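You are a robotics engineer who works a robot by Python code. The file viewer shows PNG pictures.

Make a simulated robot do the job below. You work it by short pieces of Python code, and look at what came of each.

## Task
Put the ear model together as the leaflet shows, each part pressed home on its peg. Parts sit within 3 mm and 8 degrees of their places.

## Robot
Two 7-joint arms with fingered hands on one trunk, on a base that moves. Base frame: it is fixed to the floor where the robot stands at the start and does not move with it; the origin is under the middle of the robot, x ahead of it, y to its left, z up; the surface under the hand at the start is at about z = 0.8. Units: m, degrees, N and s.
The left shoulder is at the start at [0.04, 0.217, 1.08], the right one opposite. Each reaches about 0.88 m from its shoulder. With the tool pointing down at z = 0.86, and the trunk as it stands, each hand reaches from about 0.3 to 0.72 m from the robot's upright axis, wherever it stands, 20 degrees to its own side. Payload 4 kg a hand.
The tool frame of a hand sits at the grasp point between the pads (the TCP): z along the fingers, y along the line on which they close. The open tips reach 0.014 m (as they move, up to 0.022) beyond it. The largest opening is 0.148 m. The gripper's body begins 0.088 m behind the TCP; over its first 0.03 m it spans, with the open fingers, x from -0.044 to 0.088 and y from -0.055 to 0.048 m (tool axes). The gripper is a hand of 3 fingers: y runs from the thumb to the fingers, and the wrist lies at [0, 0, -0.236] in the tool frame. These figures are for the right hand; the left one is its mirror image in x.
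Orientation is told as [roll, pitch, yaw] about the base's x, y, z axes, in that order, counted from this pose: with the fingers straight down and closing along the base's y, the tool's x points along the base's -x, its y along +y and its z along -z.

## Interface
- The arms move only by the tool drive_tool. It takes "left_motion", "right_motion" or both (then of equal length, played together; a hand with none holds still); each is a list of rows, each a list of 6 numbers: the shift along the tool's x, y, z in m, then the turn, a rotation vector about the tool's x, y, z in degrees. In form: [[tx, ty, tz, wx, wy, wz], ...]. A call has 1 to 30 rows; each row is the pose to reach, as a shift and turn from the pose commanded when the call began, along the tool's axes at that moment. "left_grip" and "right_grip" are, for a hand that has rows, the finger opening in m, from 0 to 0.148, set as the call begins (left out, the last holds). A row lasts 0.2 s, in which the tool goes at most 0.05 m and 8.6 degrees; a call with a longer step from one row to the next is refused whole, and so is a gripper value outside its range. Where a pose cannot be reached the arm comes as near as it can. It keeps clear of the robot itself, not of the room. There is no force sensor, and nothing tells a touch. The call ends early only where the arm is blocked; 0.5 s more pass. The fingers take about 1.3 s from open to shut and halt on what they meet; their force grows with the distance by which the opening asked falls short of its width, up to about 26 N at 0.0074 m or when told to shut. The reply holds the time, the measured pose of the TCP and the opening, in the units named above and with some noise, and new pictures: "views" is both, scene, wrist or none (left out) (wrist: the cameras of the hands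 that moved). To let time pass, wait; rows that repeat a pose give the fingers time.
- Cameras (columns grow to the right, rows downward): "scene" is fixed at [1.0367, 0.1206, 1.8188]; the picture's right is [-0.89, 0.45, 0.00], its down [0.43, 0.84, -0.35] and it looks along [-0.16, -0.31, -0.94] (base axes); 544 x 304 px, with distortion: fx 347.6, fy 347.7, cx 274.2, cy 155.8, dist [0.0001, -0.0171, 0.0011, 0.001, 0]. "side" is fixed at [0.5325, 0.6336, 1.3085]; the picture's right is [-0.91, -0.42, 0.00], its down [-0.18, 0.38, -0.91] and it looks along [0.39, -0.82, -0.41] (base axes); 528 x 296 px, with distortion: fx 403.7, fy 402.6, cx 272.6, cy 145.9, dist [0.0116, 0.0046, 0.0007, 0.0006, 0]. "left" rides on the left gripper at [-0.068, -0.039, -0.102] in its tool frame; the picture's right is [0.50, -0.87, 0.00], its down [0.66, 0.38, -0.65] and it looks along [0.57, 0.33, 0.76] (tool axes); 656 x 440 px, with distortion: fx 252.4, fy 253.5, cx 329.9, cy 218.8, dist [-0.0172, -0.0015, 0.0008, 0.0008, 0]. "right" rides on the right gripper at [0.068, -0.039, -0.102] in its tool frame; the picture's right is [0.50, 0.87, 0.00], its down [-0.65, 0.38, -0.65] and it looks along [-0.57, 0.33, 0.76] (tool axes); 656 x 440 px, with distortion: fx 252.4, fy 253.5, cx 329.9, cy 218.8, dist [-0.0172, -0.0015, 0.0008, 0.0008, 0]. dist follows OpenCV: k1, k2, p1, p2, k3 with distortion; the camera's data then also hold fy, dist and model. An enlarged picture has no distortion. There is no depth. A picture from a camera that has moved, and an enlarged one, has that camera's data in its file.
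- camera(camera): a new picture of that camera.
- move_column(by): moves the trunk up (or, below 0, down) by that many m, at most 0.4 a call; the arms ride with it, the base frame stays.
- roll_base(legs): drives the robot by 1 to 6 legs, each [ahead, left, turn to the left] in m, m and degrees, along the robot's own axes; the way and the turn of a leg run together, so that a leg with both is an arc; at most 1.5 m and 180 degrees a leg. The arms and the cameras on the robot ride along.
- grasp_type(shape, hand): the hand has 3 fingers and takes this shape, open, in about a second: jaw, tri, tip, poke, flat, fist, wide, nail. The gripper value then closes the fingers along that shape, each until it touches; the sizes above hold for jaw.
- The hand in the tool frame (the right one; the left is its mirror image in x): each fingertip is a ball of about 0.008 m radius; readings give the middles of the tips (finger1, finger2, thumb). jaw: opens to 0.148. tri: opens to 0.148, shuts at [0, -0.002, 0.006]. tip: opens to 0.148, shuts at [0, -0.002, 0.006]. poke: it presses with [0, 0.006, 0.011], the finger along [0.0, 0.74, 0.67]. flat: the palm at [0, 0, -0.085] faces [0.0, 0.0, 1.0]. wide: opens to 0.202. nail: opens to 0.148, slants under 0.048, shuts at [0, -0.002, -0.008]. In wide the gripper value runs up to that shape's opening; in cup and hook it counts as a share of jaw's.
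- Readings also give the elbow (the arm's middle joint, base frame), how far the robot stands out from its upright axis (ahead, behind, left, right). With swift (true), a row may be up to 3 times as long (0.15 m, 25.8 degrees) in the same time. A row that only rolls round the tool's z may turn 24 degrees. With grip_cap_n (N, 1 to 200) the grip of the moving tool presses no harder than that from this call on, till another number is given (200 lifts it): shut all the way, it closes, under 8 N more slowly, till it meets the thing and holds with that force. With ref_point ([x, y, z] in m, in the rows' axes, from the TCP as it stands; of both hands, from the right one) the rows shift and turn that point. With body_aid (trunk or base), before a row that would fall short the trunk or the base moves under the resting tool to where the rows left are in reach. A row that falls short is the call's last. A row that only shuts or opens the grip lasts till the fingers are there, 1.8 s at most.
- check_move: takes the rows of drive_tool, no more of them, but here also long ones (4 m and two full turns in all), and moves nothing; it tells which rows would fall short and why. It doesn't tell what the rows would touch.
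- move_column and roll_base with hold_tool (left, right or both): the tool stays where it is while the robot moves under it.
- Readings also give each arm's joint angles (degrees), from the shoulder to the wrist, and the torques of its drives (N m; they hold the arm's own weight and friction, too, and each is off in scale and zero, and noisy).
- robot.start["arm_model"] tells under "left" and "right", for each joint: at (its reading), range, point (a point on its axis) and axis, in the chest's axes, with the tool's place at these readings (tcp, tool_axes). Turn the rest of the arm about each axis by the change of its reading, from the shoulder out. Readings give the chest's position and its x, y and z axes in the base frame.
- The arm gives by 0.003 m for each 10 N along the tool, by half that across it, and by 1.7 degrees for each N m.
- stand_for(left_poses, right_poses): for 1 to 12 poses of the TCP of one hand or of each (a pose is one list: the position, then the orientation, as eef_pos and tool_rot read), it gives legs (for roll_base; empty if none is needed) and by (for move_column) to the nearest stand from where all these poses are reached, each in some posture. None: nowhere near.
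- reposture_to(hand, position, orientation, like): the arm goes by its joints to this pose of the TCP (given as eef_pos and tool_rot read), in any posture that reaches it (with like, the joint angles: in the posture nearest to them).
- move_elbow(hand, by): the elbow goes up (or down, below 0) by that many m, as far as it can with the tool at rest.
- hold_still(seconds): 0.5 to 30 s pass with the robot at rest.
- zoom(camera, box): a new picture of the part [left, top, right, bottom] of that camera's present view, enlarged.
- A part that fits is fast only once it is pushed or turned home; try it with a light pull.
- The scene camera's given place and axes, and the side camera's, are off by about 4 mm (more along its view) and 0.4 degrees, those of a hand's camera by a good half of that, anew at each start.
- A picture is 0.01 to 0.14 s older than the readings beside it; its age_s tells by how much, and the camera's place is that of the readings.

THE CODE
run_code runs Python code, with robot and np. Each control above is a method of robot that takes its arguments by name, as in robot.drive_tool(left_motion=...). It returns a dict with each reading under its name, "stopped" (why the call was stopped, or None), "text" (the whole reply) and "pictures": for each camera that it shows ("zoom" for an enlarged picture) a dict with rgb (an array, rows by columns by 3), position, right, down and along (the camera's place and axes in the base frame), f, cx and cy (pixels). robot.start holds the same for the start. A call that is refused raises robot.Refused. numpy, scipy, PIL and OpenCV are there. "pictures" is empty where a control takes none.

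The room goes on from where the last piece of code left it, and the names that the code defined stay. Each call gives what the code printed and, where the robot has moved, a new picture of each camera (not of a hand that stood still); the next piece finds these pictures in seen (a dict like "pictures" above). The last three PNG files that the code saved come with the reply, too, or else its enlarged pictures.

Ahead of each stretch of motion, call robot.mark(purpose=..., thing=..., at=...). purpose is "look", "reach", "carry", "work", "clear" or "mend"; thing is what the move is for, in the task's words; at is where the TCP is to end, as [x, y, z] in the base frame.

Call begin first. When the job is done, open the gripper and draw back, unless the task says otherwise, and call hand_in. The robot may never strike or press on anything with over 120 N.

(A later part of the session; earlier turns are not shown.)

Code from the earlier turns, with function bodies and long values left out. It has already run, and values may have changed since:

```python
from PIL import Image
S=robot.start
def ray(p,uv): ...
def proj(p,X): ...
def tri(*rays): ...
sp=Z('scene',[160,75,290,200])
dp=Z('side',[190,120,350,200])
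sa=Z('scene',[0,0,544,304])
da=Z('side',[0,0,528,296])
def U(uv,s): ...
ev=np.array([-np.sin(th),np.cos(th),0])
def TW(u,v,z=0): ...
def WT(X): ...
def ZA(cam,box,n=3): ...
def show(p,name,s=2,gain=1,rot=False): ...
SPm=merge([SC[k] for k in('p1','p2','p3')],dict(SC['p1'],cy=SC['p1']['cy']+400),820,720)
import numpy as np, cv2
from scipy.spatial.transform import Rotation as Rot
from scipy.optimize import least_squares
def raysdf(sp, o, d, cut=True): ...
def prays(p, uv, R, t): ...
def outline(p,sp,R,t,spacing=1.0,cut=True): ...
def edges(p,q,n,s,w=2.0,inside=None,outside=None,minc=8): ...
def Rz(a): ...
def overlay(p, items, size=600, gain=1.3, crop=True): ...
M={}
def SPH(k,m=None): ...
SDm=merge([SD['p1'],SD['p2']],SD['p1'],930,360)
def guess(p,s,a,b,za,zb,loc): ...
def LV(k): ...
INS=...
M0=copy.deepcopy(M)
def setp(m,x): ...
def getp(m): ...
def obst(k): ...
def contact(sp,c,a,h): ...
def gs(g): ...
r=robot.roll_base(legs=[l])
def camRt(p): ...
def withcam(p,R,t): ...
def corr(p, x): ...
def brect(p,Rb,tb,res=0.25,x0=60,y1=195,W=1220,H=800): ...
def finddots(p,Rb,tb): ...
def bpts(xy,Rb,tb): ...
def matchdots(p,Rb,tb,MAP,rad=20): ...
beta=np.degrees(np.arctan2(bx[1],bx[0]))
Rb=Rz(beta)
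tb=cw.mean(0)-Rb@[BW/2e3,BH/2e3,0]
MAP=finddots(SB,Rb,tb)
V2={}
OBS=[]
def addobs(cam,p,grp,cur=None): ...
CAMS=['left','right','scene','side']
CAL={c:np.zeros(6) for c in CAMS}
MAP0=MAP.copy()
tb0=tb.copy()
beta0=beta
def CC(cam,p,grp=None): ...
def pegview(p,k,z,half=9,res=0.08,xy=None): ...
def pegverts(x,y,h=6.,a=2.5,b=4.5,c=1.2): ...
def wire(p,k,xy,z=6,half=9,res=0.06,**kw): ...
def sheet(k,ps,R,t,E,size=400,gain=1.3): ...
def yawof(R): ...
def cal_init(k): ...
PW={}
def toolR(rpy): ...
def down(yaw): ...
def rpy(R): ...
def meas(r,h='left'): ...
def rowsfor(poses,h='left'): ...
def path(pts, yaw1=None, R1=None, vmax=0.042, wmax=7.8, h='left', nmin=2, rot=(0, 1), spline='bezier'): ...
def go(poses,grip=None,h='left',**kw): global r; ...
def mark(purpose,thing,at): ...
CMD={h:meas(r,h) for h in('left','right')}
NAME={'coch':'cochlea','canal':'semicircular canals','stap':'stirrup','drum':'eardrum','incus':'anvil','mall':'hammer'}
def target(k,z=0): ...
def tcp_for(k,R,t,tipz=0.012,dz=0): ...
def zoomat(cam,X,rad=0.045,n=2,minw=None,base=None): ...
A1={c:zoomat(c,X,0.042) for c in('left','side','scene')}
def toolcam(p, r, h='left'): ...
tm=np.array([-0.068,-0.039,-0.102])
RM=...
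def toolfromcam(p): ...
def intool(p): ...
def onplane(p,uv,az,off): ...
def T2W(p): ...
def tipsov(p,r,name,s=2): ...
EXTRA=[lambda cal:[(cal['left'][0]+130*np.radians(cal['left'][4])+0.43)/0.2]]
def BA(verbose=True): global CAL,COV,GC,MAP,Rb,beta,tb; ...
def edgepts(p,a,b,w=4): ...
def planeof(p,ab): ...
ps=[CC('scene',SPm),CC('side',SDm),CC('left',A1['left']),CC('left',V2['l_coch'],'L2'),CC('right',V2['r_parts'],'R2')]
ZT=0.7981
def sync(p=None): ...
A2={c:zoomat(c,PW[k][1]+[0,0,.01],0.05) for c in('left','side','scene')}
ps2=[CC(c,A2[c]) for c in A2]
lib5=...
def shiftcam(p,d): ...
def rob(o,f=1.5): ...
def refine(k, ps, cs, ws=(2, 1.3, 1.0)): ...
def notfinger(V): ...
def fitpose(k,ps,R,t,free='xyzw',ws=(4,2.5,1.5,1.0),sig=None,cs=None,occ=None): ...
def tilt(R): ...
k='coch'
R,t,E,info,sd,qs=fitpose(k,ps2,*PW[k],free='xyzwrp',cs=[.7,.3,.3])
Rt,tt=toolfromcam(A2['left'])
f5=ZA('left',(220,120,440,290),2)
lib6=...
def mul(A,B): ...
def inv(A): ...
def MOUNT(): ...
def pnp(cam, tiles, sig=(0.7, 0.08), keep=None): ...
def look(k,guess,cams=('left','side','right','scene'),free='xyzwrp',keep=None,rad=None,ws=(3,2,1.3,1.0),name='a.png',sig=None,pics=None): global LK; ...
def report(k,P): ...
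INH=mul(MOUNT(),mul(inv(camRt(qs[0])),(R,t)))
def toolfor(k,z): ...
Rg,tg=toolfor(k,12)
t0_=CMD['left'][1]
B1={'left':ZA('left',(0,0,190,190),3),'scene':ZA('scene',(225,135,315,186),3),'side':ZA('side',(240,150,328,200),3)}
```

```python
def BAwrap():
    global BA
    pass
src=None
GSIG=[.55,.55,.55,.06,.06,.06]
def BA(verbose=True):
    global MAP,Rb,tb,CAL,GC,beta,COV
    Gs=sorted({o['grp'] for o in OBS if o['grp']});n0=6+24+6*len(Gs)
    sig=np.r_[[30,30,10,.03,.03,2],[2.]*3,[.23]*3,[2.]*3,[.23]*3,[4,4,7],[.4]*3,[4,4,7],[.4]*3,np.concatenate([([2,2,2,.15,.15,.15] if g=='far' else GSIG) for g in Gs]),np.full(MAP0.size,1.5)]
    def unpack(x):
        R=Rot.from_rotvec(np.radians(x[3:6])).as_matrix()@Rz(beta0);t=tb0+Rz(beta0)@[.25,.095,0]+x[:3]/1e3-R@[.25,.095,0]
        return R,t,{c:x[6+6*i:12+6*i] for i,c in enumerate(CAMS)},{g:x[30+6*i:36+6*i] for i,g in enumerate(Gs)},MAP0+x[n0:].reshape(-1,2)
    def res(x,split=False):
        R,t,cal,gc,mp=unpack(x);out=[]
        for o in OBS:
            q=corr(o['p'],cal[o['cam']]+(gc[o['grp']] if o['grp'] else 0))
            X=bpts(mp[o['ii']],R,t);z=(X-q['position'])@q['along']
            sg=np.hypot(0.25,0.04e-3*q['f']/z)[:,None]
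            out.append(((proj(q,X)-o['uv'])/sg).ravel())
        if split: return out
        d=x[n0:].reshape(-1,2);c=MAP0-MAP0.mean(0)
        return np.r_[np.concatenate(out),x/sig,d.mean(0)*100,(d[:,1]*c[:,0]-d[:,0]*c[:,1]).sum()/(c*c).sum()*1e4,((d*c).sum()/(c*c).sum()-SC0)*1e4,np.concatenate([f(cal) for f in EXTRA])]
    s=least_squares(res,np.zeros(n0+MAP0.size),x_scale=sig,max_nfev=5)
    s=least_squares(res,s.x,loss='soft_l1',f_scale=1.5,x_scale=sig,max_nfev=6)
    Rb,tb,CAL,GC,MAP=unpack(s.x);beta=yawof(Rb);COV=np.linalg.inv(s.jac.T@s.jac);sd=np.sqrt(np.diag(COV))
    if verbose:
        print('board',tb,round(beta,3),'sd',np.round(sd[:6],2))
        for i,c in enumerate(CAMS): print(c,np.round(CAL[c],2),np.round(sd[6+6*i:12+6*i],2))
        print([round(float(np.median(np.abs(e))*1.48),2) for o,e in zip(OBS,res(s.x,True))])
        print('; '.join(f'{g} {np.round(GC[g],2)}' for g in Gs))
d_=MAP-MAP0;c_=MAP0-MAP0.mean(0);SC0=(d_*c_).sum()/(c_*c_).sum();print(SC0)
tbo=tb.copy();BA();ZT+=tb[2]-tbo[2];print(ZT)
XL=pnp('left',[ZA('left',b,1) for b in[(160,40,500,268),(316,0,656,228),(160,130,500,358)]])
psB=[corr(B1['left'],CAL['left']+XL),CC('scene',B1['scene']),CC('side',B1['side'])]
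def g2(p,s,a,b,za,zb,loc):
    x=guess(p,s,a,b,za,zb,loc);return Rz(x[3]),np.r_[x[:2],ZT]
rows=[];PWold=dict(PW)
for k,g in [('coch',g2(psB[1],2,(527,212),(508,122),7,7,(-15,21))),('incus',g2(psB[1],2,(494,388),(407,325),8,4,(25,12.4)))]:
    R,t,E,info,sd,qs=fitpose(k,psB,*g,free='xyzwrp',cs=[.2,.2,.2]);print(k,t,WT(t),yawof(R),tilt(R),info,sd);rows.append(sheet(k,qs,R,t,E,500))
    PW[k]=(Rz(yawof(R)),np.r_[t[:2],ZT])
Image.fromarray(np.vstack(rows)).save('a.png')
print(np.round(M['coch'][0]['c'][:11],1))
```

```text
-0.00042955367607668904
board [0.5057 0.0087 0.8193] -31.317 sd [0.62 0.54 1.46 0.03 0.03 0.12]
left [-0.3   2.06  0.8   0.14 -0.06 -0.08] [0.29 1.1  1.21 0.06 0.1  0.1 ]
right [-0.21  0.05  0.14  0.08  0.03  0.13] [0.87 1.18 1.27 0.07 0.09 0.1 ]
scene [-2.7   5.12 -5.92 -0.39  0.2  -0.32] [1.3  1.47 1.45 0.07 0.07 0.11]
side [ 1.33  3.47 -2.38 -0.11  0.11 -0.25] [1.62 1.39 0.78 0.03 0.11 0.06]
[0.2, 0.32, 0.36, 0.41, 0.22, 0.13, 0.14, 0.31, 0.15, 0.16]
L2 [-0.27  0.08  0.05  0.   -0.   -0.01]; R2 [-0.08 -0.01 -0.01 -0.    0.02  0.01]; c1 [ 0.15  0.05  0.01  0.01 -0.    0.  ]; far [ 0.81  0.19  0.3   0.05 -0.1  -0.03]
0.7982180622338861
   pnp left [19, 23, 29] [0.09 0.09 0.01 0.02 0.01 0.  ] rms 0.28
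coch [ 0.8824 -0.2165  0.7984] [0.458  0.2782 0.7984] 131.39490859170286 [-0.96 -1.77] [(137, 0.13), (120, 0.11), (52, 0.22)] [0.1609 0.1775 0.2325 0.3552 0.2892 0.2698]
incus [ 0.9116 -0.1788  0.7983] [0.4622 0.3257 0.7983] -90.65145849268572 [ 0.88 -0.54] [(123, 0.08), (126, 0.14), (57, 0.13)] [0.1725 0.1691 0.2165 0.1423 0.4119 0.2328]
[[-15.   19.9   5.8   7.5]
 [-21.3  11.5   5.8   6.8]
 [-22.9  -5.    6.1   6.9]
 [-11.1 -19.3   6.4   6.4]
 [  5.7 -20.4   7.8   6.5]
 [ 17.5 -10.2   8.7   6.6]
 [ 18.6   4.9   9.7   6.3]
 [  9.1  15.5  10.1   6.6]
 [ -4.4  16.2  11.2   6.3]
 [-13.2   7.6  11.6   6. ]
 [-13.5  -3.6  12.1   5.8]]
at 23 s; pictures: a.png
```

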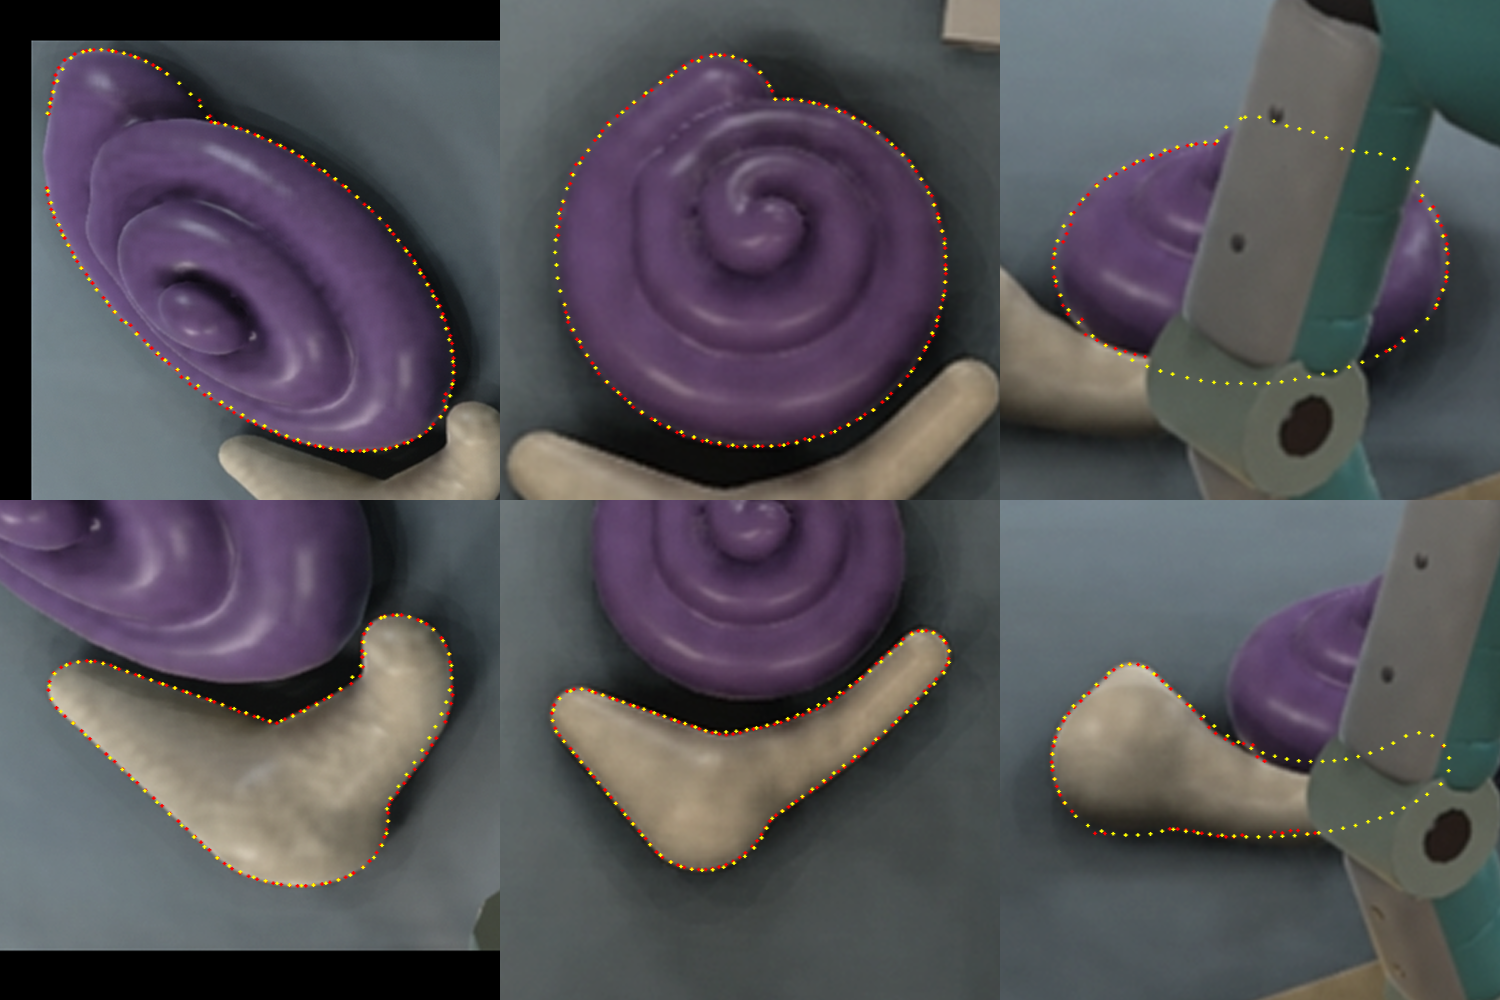

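```python
f6=ZA('left',(215,120,445,275),2);show(f6,'a.png',2,1.4)
AM=S['arm_model']['left']
def fk(r,q=None):
    q=np.array(r['left_joint angles'] if q is None else q,float);Rr=np.eye(3);tt=np.zeros(3);pts=[];ax=[]
    for i in range(7):
        p=np.array(AM['point'][i]);a=np.array(AM['axis'][i]);pts.append(Rr@p+tt);ax.append(Rr@a)
        Ri=Rot.from_rotvec(a/np.linalg.norm(a)*np.radians(q[i]-AM['at'][i])).as_matrix();tt=tt+Rr@(p-Ri@p);Rr=Rr@Ri
    pts.append(Rr@np.array(AM['tcp'])+tt);Cc=np.array(r['chest axes']).T
    return np.array(pts)@Cc.T+r['chest position'],np.array(ax)@Cc.T
J,AX=fk(r);print(np.array([WT(x) for x in J]),WT(r['left_eef_pos']))
w=J[5]
for cam,nm in(('scene','b.png'),('side','c.png')):
    p=zoomat(cam,w+[0,0,-0.03],0.13);q=CC(cam,p);im=cv2.resize(np.clip(p['rgb']*1.3,0,255).astype('u1'),None,fx=2,fy=2,interpolation=cv2.INTER_CUBIC)
    for X in J[3:]: cv2.circle(im,tuple(int(v) for v in proj(q,X)[0]*2),5,(255,0,0),-1)
    for rr in(0.04,0.06):
        for a in np.linspace(0,6.28,60): cv2.circle(im,tuple(int(v) for v in proj(q,w+rr*np.array([np.cos(a),np.sin(a),0]))[0]*2),1,(255,255,0),-1)
    Image.fromarray(im).save(nm)
print('leaflet top corner',WT(tri(ray(CC('scene',sa),U((563,179),2)),ray(CC('side',da),U((646,147),2)))[0]),WT(tri(ray(CC('scene',sp),U((721,298),1.8)),ray(CC('side',dp),U((761,392),2)))[0]) if isinstance(sp,dict) else '')
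```

```text
[[0.5677 0.7073 1.1666]
 [0.6252 0.6671 1.1666]
 [0.6238 0.5583 1.1539]
 [0.5905 0.3053 1.1205]
 [0.4982 0.2955 1.1068]
 [0.3149 0.3366 1.0865]
 [0.3154 0.334  1.0316]
 [0.317  0.3254 0.8511]] [0.3128 0.3226 0.8494]
leaflet top corner [0.4349 0.1992 1.0644] [0.4359 0.239  0.8014]
at 23 s; pictures: a.png, b.png, c.png
```

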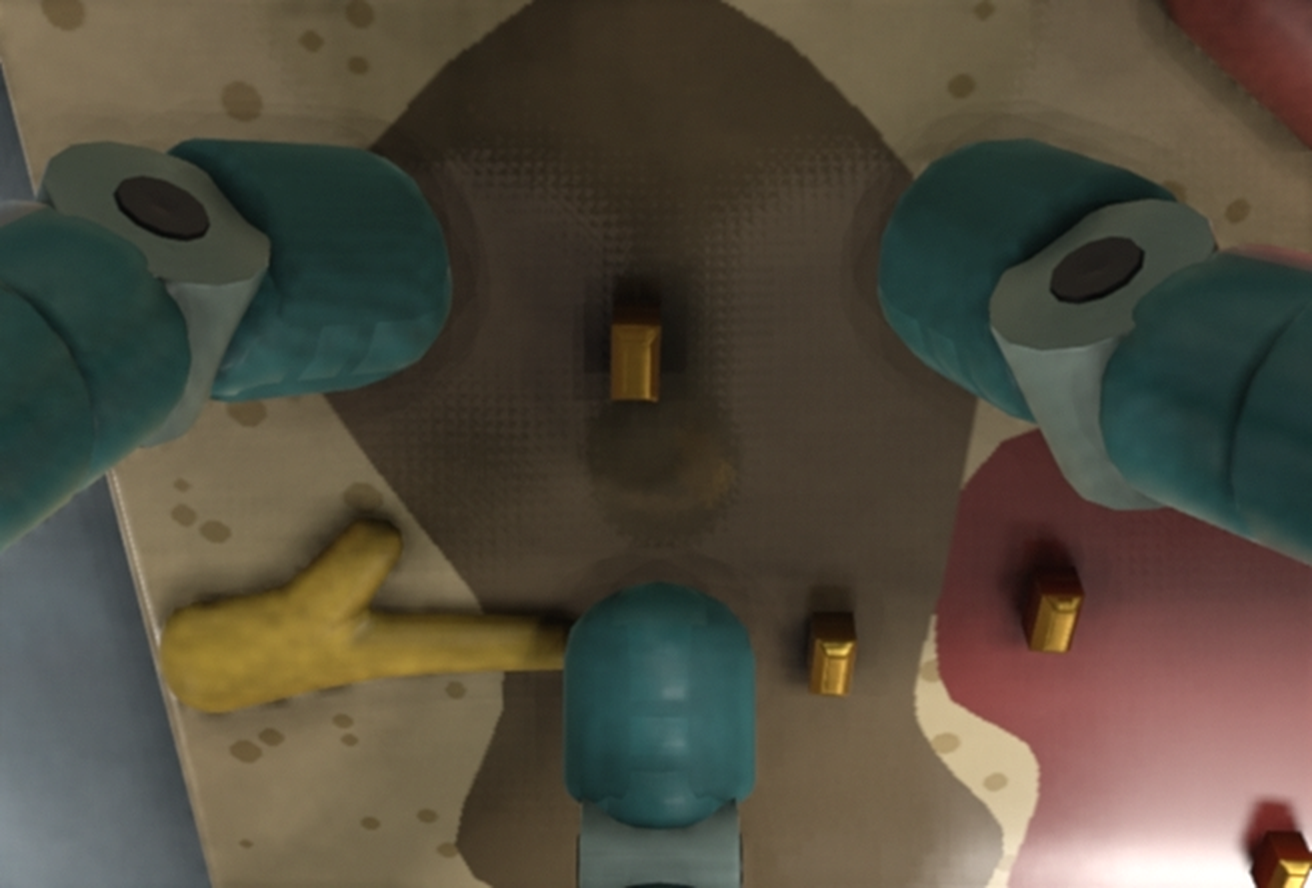

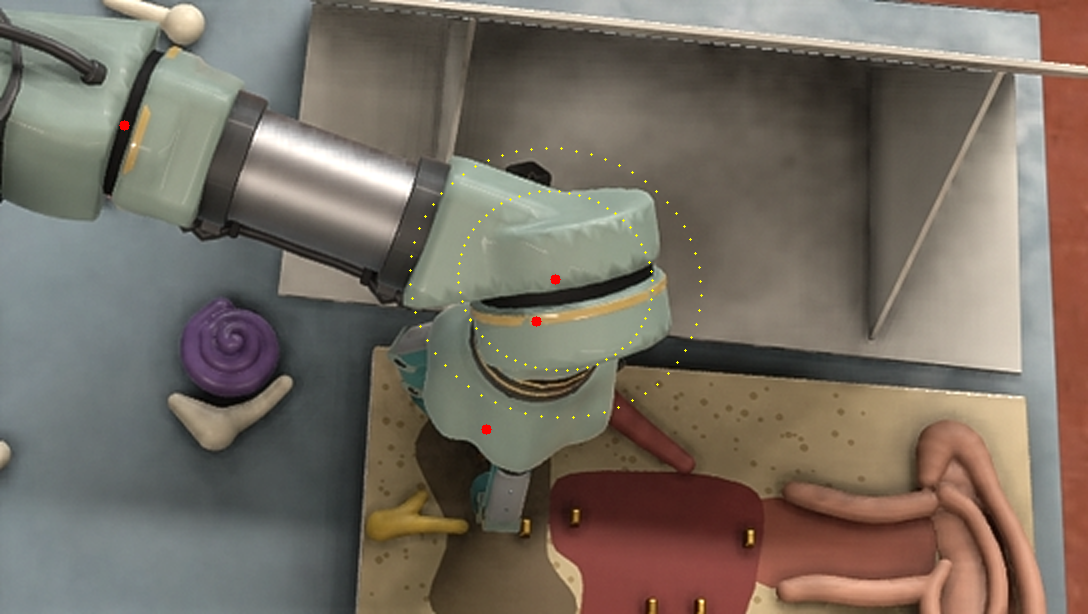

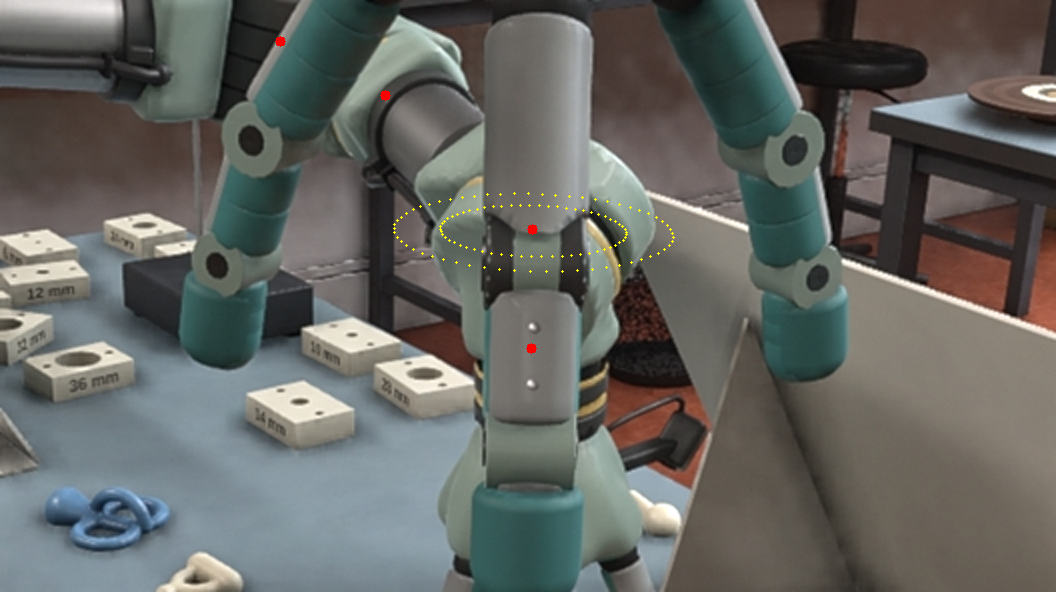

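```python
print('dip w45 thumb',onplane(f6,U((1097,268),2),-90,.011),'finger',onplane(f6,U((162,208),2),150,.011))
def refine2(k,groups,ws=(2,1.3,1.0),sgz=2.0):
    # groups: list of [R,t,views,camera sigmas]; the part stands flat in each
    x0=getp(M0[k]);x=getp(M[k]);sg=np.tile((0.5,0.5,sgz,0.4),len(x0)//4);lv=LV(k)
    ps=[(gi,p) for gi,g in enumerate(groups) for p in g[2]];n=len(ps);ng=len(groups);cs=np.repeat(np.concatenate([g[3] for g in groups]),3);d=np.zeros((n,3))
    P=[(g[0],g[1].copy()) for g in groups];m=3*ng+1
    for it,w in enumerate((3,)+ws):
        shape=it>=1;sp=SPH(k,setp(M[k],x));E=[];sc=[]
        for (gi,p),dd in zip(ps,d):
            p=shiftcam(p,dd);q,nn,s=outline(p,sp,*P[gi],1.2);E.append(edges(p,q,nn,s,w,INS[k]));sc.append(np.hypot(0.15,0.35/s))
        q,nn,s=outline(lv,sp,*P[0],1.2);eL=edges(lv,q,nn,s,1.2)
        PZ=lambda z:[(Rz(z[3*i+2])@R,t+np.r_[z[3*i:3*i+2],0]/1e3) for i,(R,t) in enumerate(P)]
        def res(z):
            xx=z[m+3*n:] if shape else x;sp=SPH(k,setp(M[k],xx));Q=PZ(z);dd=z[m:m+3*n].reshape(n,3)
            o=[raysdf(sp,*prays(shiftcam(p,a),e,*Q[gi]))/c for (gi,p),a,e,c in zip(ps,dd,E,sc) if len(e)]+[(raysdf(sp,*prays(lv,eL,*Q[0]))-z[m-1])/0.2]
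            return np.r_[rob(np.concatenate(o),1.5 if shape else 3)/1.5,(xx-x0)/sg,z[m-1]/0.3,dd.ravel()/cs]
        z=least_squares(res,np.r_[np.zeros(m-1),0.1,d.ravel(),x if shape else []],max_nfev=8).x
        if shape: x=z[m+3*n:]
        P=PZ(z);d=z[m:m+3*n].reshape(n,3)
    M[k]=setp(M[k],x);qs=[shiftcam(p,a) for (gi,p),a in zip(ps,d)]
    print(k,[(np.round(t,4).tolist(),round(yawof(R),2)) for R,t in P],'line',round(z[m-1],2),[round(float(np.median(np.abs(raysdf(SPH(k),*prays(p,e,*P[gi]))))),2) for p,e,(gi,_) in zip(qs,E,ps) if len(e)],'cam',np.round(np.abs(d).max(1),2))
    return P,np.hstack([overlay(p,[(e,(255,0,0)),(outline(p,SPH(k),*P[gi],2)[0],(255,255,0))],min(450,1800//n)) for p,e,(gi,_) in zip(qs,E,ps)])
def flat(P): return Rz(yawof(P[0])),np.r_[P[1][:2],ZT]
P,i1=refine2('coch',[[*flat(PWold['coch']),[CC('scene',SPm),CC('side',SDm),CC('left',A1['left']),CC('right',V2['r_parts'],'R2')],[.3,.3,.7,.5]],[*PW['coch'],psB,[.2,.2,.2]]]);PW['coch']=P[1]
P,i2=refine2('incus',[[*flat(PWold['incus']),[CC('scene',SPm),CC('side',SDm),CC('left',V2['l_inc'],'L2')],[.3,.3,.3]],[*PW['incus'],psB,[.2,.2,.2]]]);PW['incus']=P[1]
Image.fromarray(i1).save('a.png');Image.fromarray(i2).save('b.png')
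print(np.round(M['coch'][0]['c'][:10],1).tolist(),[np.round(h['c'],1).tolist() for h in M['incus']])
def finger(c,az,r,h,thumb=False):
    # spheres of the last two links, in the part's frame
    lean=np.radians(np.interp(r,[8,30,42,82],[30,24,15,-12]) if thumb else np.interp(r,[8,30,42,82],[44,38,34,-12]))
    d=np.array([np.cos(np.radians(az)),np.sin(np.radians(az)),0]);T=np.r_[c,h]+r*d;D=T+25*(np.sin(lean)*d+[0,0,np.cos(lean)]);Pp=np.r_[c,h+53]+(45+0.35*min(r,50))*d
    return np.array([(*(T+(D-T)*f),8+min(1,3*f)*1.5) for f in np.linspace(0,1,8)]+[(*(D+(Pp-D)*f),9.5) for f in np.linspace(.2,1,5)])
def gap(A,B): return float((np.linalg.norm(A[:,None,:3]-B[None,:,:3],axis=2)-A[:,None,3]-B[None,:,3]).min())
def inframe(j,k):
    D=mul(inv(PW[k]),PW[j]);s=SPH(j);return np.c_[s[:,:3]@D[0].T+D[1]*1e3,s[:,3]]
k='coch';inc=inframe('incus',k);ob=obst(k);sp=SPH(k);out=[]
for a in range(96,136,3):
    for dx in np.arange(-14,6,1.5):
        for dy in np.arange(0,18,1.5):
            c=np.array([dx,dy]);Cn=[contact(sp,c,a+120*i,8) for i in range(3)];rr=[x[0] for x in Cn];ro=max(rr)+2.5
            ci=min(gap(finger(c,a+120*i,x,8,i==0),inc) for i in (1,2) for x in(rr[i],ro))
            if ci<1.5: continue
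            cb_=min(gap(finger(c,a+120*i,x,8,i==0),ob) for i in range(3) for x in np.linspace(rr[i],ro,4))
            lat=[round(float(np.degrees(np.arctan2(x[3][0]*x[2][1]-x[3][1]*x[2][0],x[2][:2]@x[3])))) for x in Cn]
            out.append((max(rr)-min(rr),a,dx,dy,np.round(rr,1).tolist(),lat,round(ci,1),round(cb_,1)))
out.sort()
seen_=set()
for o in out:
    if o[1] not in seen_: seen_.add(o[1]);print(o[1:])
```

```text
dip w45 thumb [ 39.5 -17.3] finger [ 45.3 -14.6]
coch [([1.026, -0.3697, 0.7982], -64.27), ([0.8821, -0.2165, 0.7982], 131.73)] line -0.04 [0.12, 0.09, 0.09, 0.11, 0.08, 0.09, 0.14] cam [0.16 0.15 1.55 0.25 0.3  0.08 0.12]
incus [([0.9047, -0.1768, 0.7982], -18.18), ([0.9114, -0.1788, 0.7982], -90.47)] line 0.31 [0.06, 0.06, 0.04, 0.06, 0.06, 0.12] cam [0.14 0.28 0.24 0.11 0.16 0.22]
[[-15.0, 19.9, 6.1, 7.6], [-21.3, 11.5, 6.2, 6.9], [-22.8, -4.7, 6.6, 7.2], [-10.8, -19.0, 7.2, 7.0], [5.7, -20.3, 8.2, 6.6], [17.4, -10.5, 8.6, 6.6], [18.3, 4.7, 9.1, 6.9], [9.0, 15.5, 10.2, 6.7], [-4.3, 16.3, 11.5, 6.3], [-13.2, 7.6, 12.1, 6.0]] [[[0.3, 0.4, 8.4, 11.8], [25.2, 12.3, 4.2, 4.9]], [[1.0, -3.2, 8.5, 9.1], [1.6, -20.8, 5.0, 6.2], [2.7, -32.3, 7.9, 5.0], [4.8, -44.5, 16.7, 4.5]]]
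(117, np.float64(-5.0), np.float64(7.5), [30.7, 39.8, 38.5], [-12, -9, 13], 2.4, -7.1)
(120, np.float64(-8.0), np.float64(7.5), [29.7, 38.1, 40.9], [0, -14, 18], 2.1, -6.7)
(114, np.float64(-5.0), np.float64(9.0), [28.8, 40.4, 38.7], [-18, -9, 14], 1.8, -5.2)
(123, np.float64(-9.5), np.float64(9.0), [27.6, 38.7, 41.3], [5, -17, 16], 1.9, -5.8)
(111, np.float64(-6.5), np.float64(12.0), [25.0, 40.7, 40.4], [-19, -16, 20], 2.2, -4.0)
(126, np.float64(-11.0), np.float64(10.5), [25.3, 39.4, 41.3], [8, -20, 21], 1.8, -4.3)
(129, np.float64(-12.5), np.float64(12.0), [22.9, 40.3, 40.8], [11, -23, 27], 1.8, -2.6)
(108, np.float64(-5.0), np.float64(13.5), [22.7, 42.2, 39.3], [-29, -12, 22], 1.5, -0.3)
(132, np.float64(-14.0), np.float64(13.5), [20.6, 41.3, 39.8], [7, -25, 34], 1.5, -3.8)
(105, np.float64(-6.5), np.float64(16.5), [19.1, 41.6, 41.3], [-28, -21, 27], 1.7, 1.2)
(102, np.float64(2.5), np.float64(16.5), [15.5, 49.3, 32.3], [-7, -12, 32], 2.0, 1.7)
at 23 s; pictures: a.png, b.png
```

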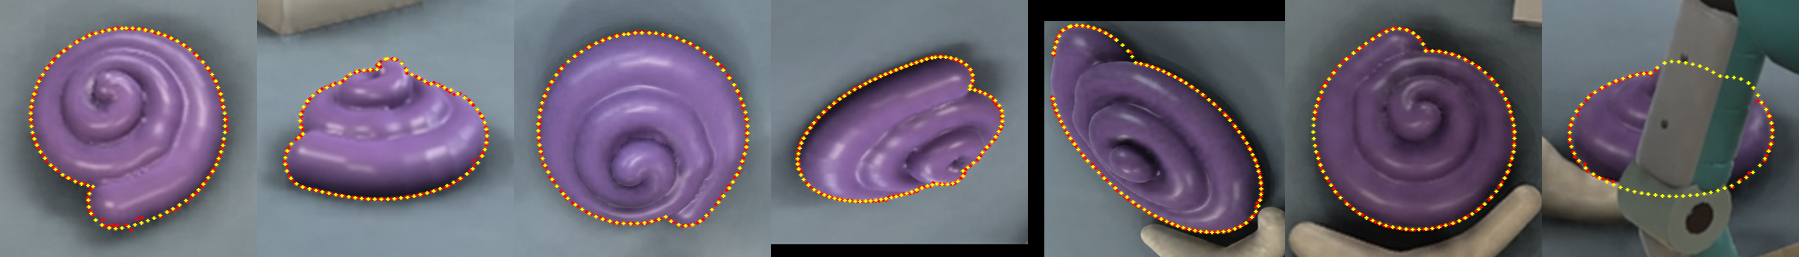

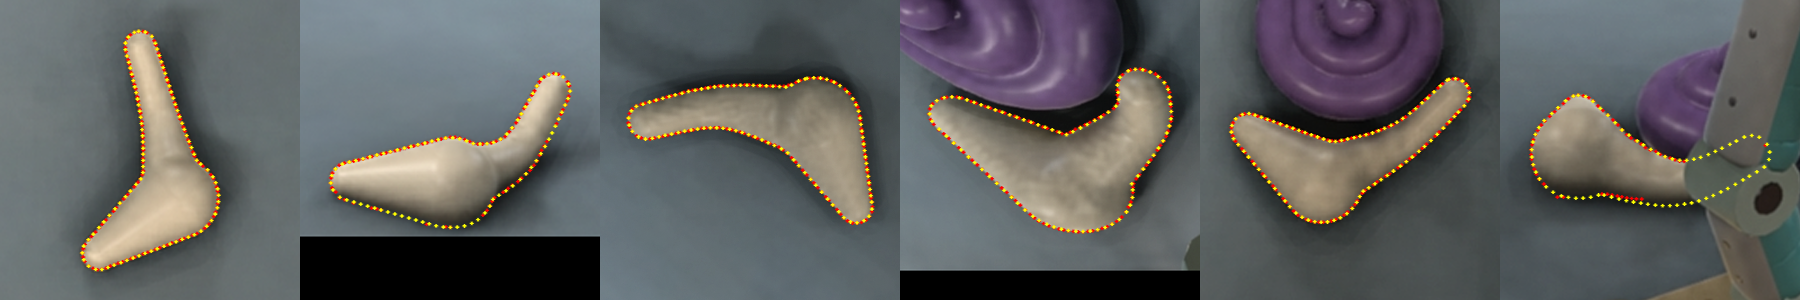

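```python
def truetool(x,p): return mul(camRt(corr(p,CAL['left']+x)),inv(MOUNT()))
def settool(T):
    print('   cmd<-',np.round((T[1]-CMD['left'][1])*1e3,2),np.round(np.degrees(Rot.from_matrix(T[0]@CMD['left'][0].T).as_rotvec()),2));CMD['left']=T
settool(truetool(XL,B1['left']))
def handat(P,a,c,z): return down(yawof(P[0])+a+90),np.r_[(P[1]+P[0]@np.r_[c,0]/1e3)[:2],z]   # a: azimuth of the thumb in the part's frame
k='coch';Rg,tg=handat(PW[k],118,(-6,8.2),ZT+0.0135);print(rpy(Rg),WT(tg))
mark('mend',NAME[k],tg)
t0_=CMD['left'][1]
go(path([t0_+[0,0,0.04]+0.02*ev,TW(0.47,0.36,0.89),tg+[0,0,0.07],tg+[0,0,0.028]],R1=Rg),grip=0.069)
def relcam(parts,rad=0.06,name='a.png',sig=1.0):
    # place of the hand camera from parts that stand still
    X=np.mean([PW[j][1] for j in parts],0)+[0,0,.008];p=zoomat('left',X,rad,2);q=CC('left',p);z=np.zeros(4)
    def cam(z):
        R,t=camRt(q);return withcam(q,Rz(z[3])@R,t+z[:3]/1e3)
    for w in(3,2,1):
        E=[]
        for j in parts:
            o,nn,s=outline(cam(z),SPH(j),*PW[j]);E.append(edges(cam(z),o,nn,s,w,INS[j]))
        z=least_squares(lambda z:np.r_[np.concatenate([rob(raysdf(SPH(j),*prays(cam(z),e,*PW[j]))/0.2,max(1,w))/2 for j,e in zip(parts,E) if len(e)]),z[:3]/sig,z[3]/0.1],z).x
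    Image.fromarray(overlay(cam(z),[(np.vstack(E),(255,0,0))]+[(outline(cam(z),SPH(j),*PW[j],2)[0],(255,255,0)) for j in parts],700)).save(name)
    print('   camera shift',np.round(z,2));return mul(camRt(cam(z)),inv(MOUNT())),p
T,p=relcam(['coch','incus']);settool(T)
```

```text
cmd<- [-1.53 -2.33  3.08] [ 0.06 -0.01  0.36]
[  0.       0.     -20.2658] [0.4613 0.2686 0.8117]
t 26.4 stop None {"left joints allow a turn about the tool's z of": [250.0, -130.0]} pos [ 0.8816 -0.2268  0.8354] rot [0.0, -0.1, -20.4] err mm [ 1.6 -0.4 -4.3] deg [-0.03 -0.09 -0.13] w 0.069
   tips [[-0.0367, 0.0205, 0.0061], [0.0373, 0.0209, 0.0053], [0.0005, -0.043, 0.0058]] q [70.6, 56.4, -80.3, 107.0, -135.5, 105.1, 64.1] elbow [0.738 0.326 1.097] chest z 1.167
   camera shift [ 1.13 -1.63 -1.09  0.07]
   cmd<- [ 1.77 -0.64 -2.42] [-0.03 -0.08 -0.23]
at 26 s; pictures: scene, left, side, a.png
```

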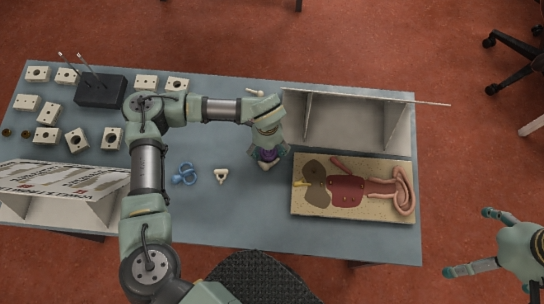

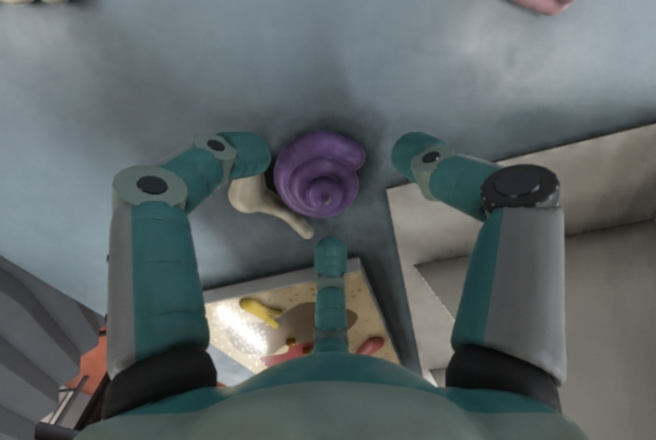

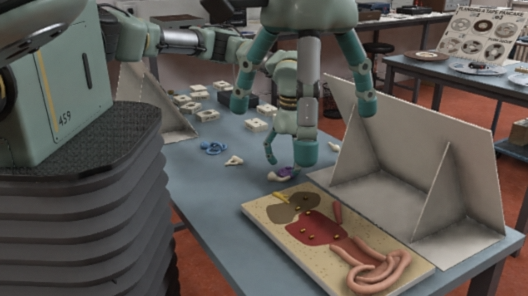

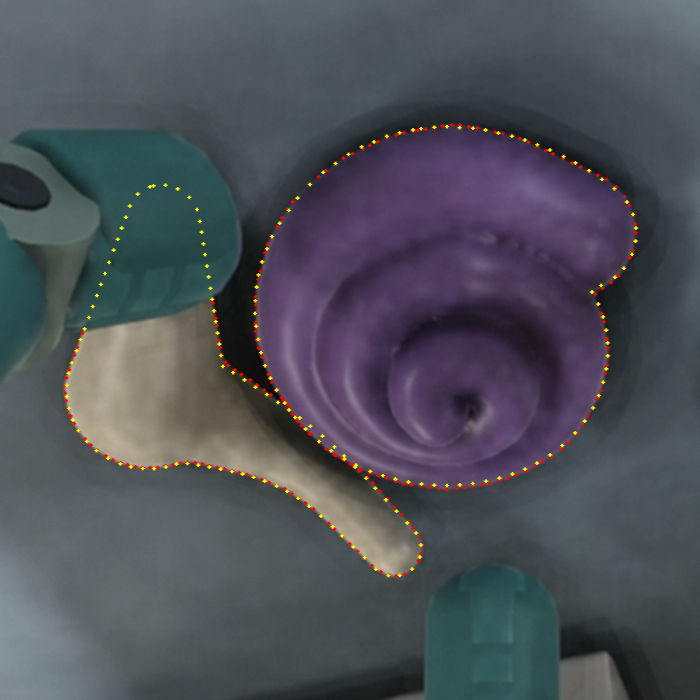

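```python
go(path([tg+[0,0,.012],tg],R1=Rg,vmax=0.012,nmin=3))
T,p=relcam(['coch','incus']);print((T[1]-tg)*1e3,(toolfromcam(p)[1]-tg)*1e3)
tips=np.array(r['left_fingertips'])@T[0].T+T[1];print('tip heights',(tips[:,2]-ZT)*1e3)
b=zoomat('side',tg,0.055);show(b,'b.png',2,1.4)
```

```text
t 27.6 stop None {"left joints allow a turn about the tool's z of": [250.0, -130.0]} pos [ 0.8785 -0.2253  0.8161] rot [0.1, 0.4, -19.9] err mm [-1.5  1.1  4.4] deg [0.23 0.34 0.37] w 0.069
   tips [[-0.0367, 0.0211, 0.0051], [0.0363, 0.0206, 0.0057], [0.0005, -0.043, 0.0058]] q [67.6, 55.5, -79.9, 105.3, -136.1, 101.9, 65.3] elbow [0.734 0.33  1.085] chest z 1.1675
   camera shift [0.51 0.07 0.15 0.04]
[-0.9034  0.8365  3.5496] [-1.3751  0.8029  3.3989]
tip heights [11.7619 11.6767 11.107 ]
at 28 s; pictures: scene, left, side, a.png, b.png
```

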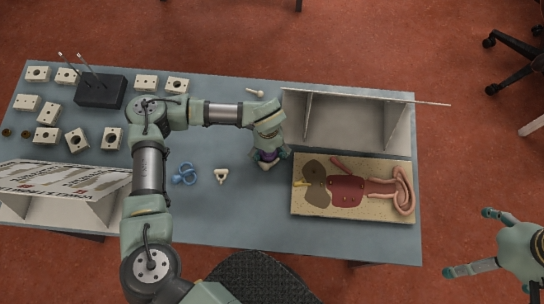

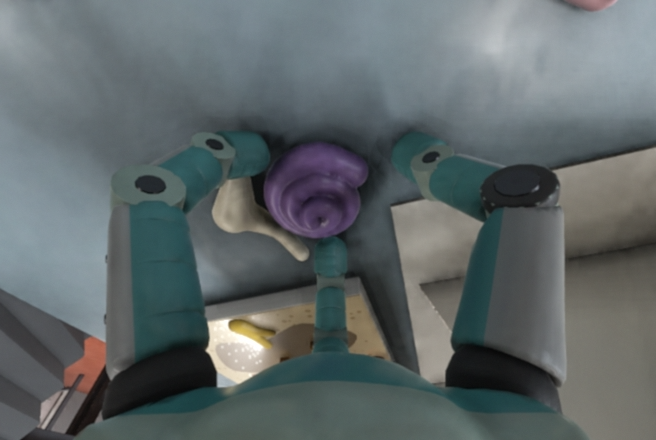

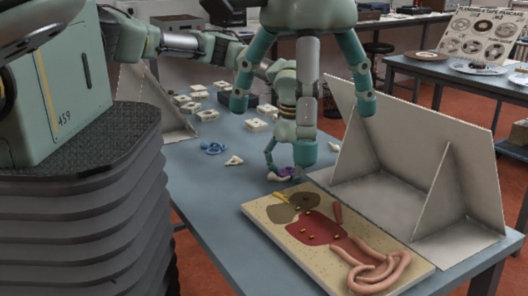

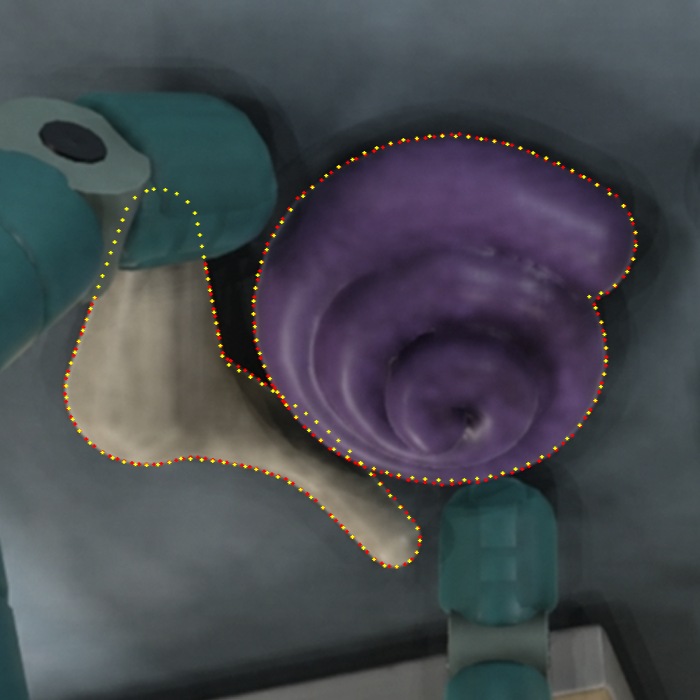

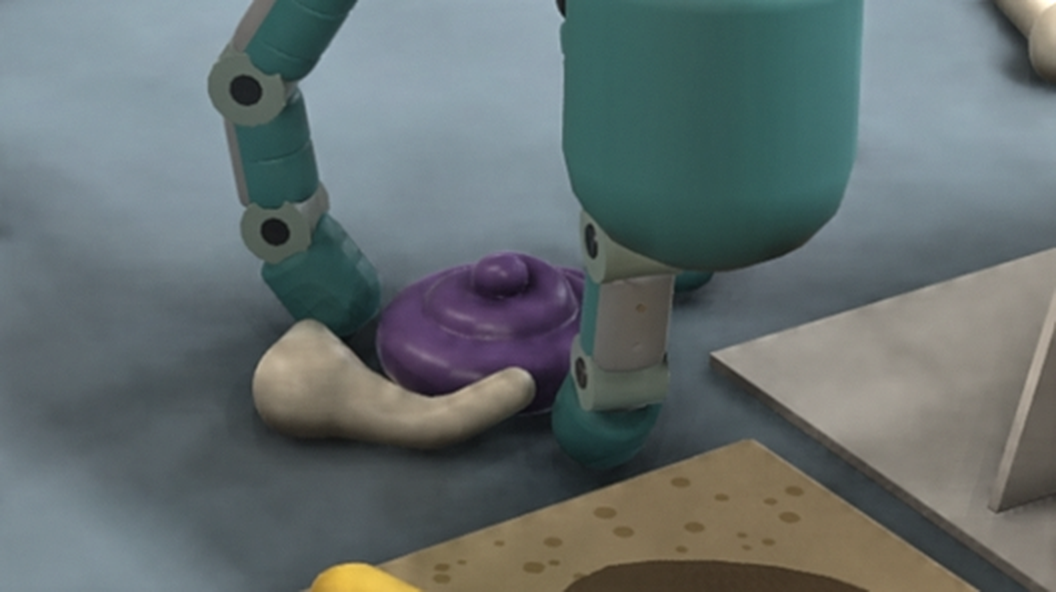

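```python
LOG=[dict((a,v) for a,v in r.items() if a not in('pictures','text'))]
print(r['left_joint torques'])
def balls(q,Xs,rad=0.008,s=2,gain=1.4,foot=None):
    im=np.clip(q['rgb'].astype('f4')*gain,0,255).astype('u1');im=cv2.resize(im,None,fx=s,fy=s,interpolation=cv2.INTER_CUBIC)
    for T in Xs:
        v=T-q['position'];d=np.linalg.norm(v);v/=d;a=np.cross(v,[0,0,1]);a/=np.linalg.norm(a);b=np.cross(v,a)
        c=T-v*rad**2/d;rr=rad*np.sqrt(1-(rad/d)**2)
        for x in proj(q,np.array([c+rr*(a*np.cos(u)+b*np.sin(u)) for u in np.linspace(0,6.28,40)])): cv2.circle(im,(int((x[0]+.5)*s),int((x[1]+.5)*s)),1,(255,255,0),-1)
        if foot: x=proj(q,np.r_[T[:2],foot])[0];cv2.circle(im,(int((x[0]+.5)*s),int((x[1]+.5)*s)),2,(255,0,0),-1)
    return im
Image.fromarray(balls(CC('side',b),tips,s=3,foot=ZT)[300:,500:1300]).save('a.png')
b2=zoomat('scene',tg,0.05);Image.fromarray(balls(CC('scene',b2),tips,s=2,foot=ZT)).save('b.png')
b3=zoomat('right',tg,0.05);Image.fromarray(balls(CC('right',b3),tips,s=2,foot=ZT)).save('c.png')
```

```text
[12.39, 3.23, 3.71, 3.94, -0.15, -0.03, -0.04]
at 28 s; pictures: a.png, b.png, c.png
```

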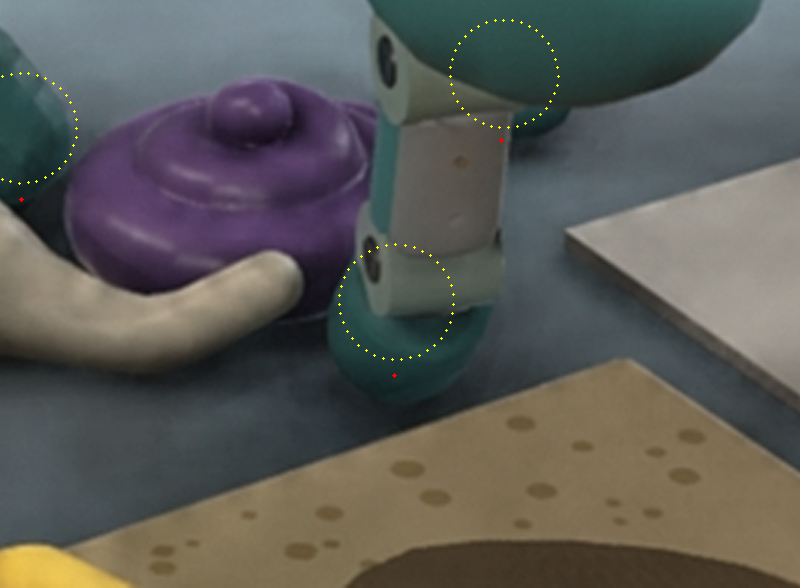

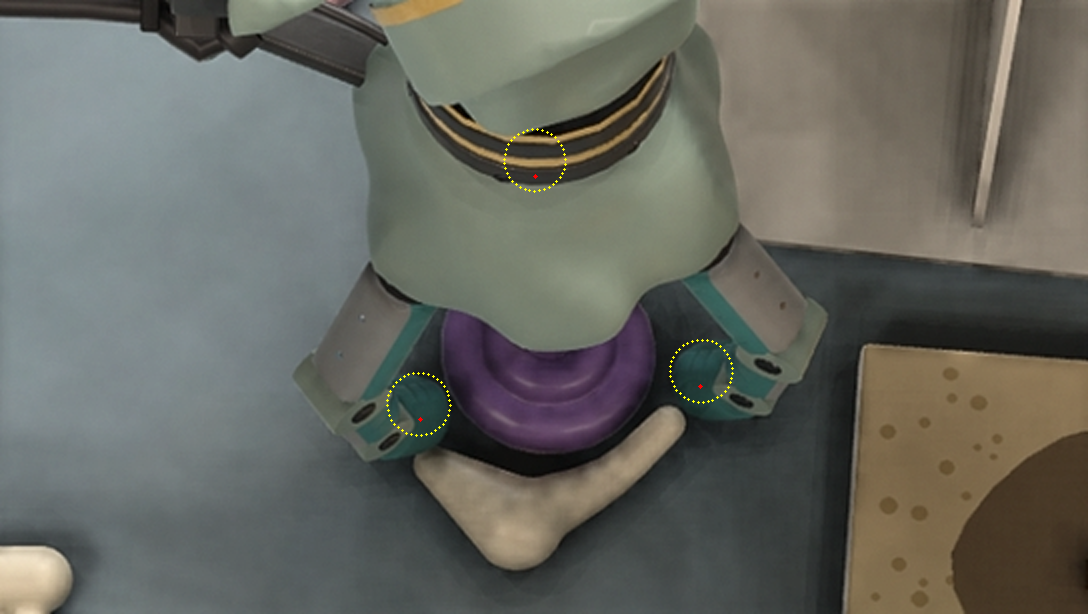

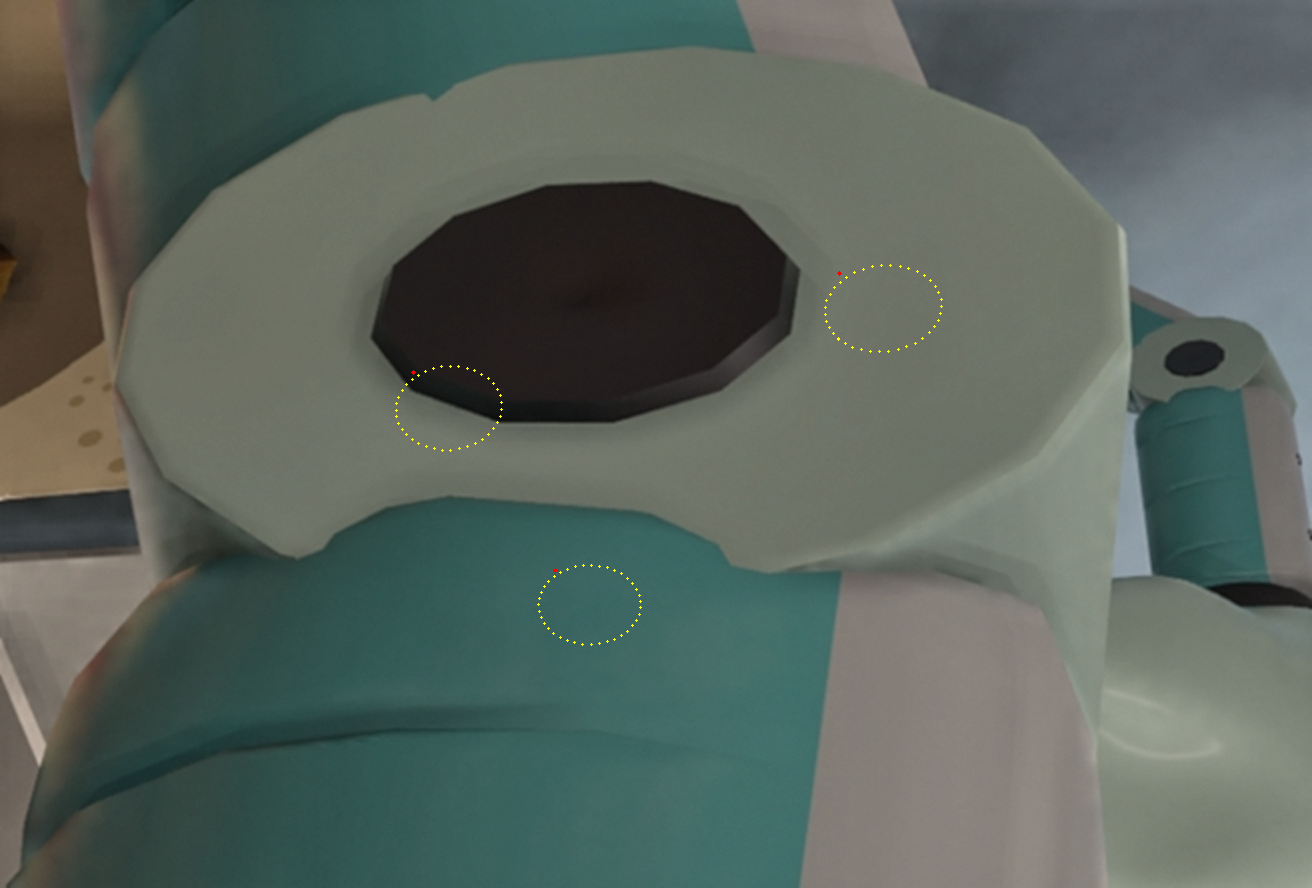

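```python
_go=go
def go(*a,**k):
    _go(*a,**k);LOG.append(dict((x,v) for x,v in r.items() if x not in('pictures','text')));print('   tq',r['left_joint torques']);return r
Tpre=T
Pn=(CMD['left'][0],CMD['left'][1]+[0,0,0.0035])
go([Pn,Pn],grip=0.0,grip_cap_n=8)
def inhand(k,guess,cams=('left','side','scene'),cs=(.7,.2,.2),name='a.png',free='xyzwrp',rad=0.045):
    pp={c:zoomat(c,guess[1]+guess[0]@SPH(k)[:,:3].mean(0)/1e3,rad) for c in cams};ps=[CC(c,pp[c]) for c in cams]
    R,t,E,info,sd,qs=fitpose(k,ps,*guess,free=free,cs=cs[:len(cams)],sig=dict(r=4,p=4),ws=(3,2,1.3,1))
    Image.fromarray(sheet(k,qs,R,t,E,560)).save(name)
    T=mul(camRt(qs[0]),inv(MOUNT()));H=mul(inv(T),(R,t))
    print(k,'at',np.round(WT(t)*1e3-[0,0,ZT*1e3],2),'yaw',round(yawof(R),2),'tilt',tilt(R),info,'sd',np.round(sd,2),'\n   in hand',np.round(H[1]*1e3,2),'tool z',round((T[1][2]-ZT)*1e3,2))
    return (R,t),T,H,pp
print(WT(PW['coch'][1]))
P,T,INH,pp=inhand('coch',PW['coch'])
```

```text
t 28.6 stop None {"left joints allow a turn about the tool's z of": [250.0, -130.0]} pos [ 0.8777 -0.2239  0.8154] rot [0.1, 0.3, -20.0] err mm [-2.3  2.5  0.2] deg [0.2  0.25 0.27] w 0.0491
   tips [[-0.0317, 0.0178, 0.0063], [0.0312, 0.0169, 0.0059], [-0.0003, -0.0306, 0.0059]] q [67.8, 55.5, -80.0, 105.5, -136.2, 102.3, 65.4] elbow [0.733 0.328 1.086] chest z 1.1674
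   tq [14.33, 4.45, 4.68, 4.34, -0.24, 0.09, 0.01]
[0.4577 0.2781 0.7982]
coch at [456.24 276.15  -0.25] yaw 130.96 tilt [0.26 0.73] [(110, 0.09), (53, 0.2), (70, 0.08)] sd [0.18 0.26 0.28 0.53 0.43 0.38] 
   in hand [ 1.39  7.52 17.89] tool z 17.59
at 29 s; pictures: scene, left, side, a.png
```

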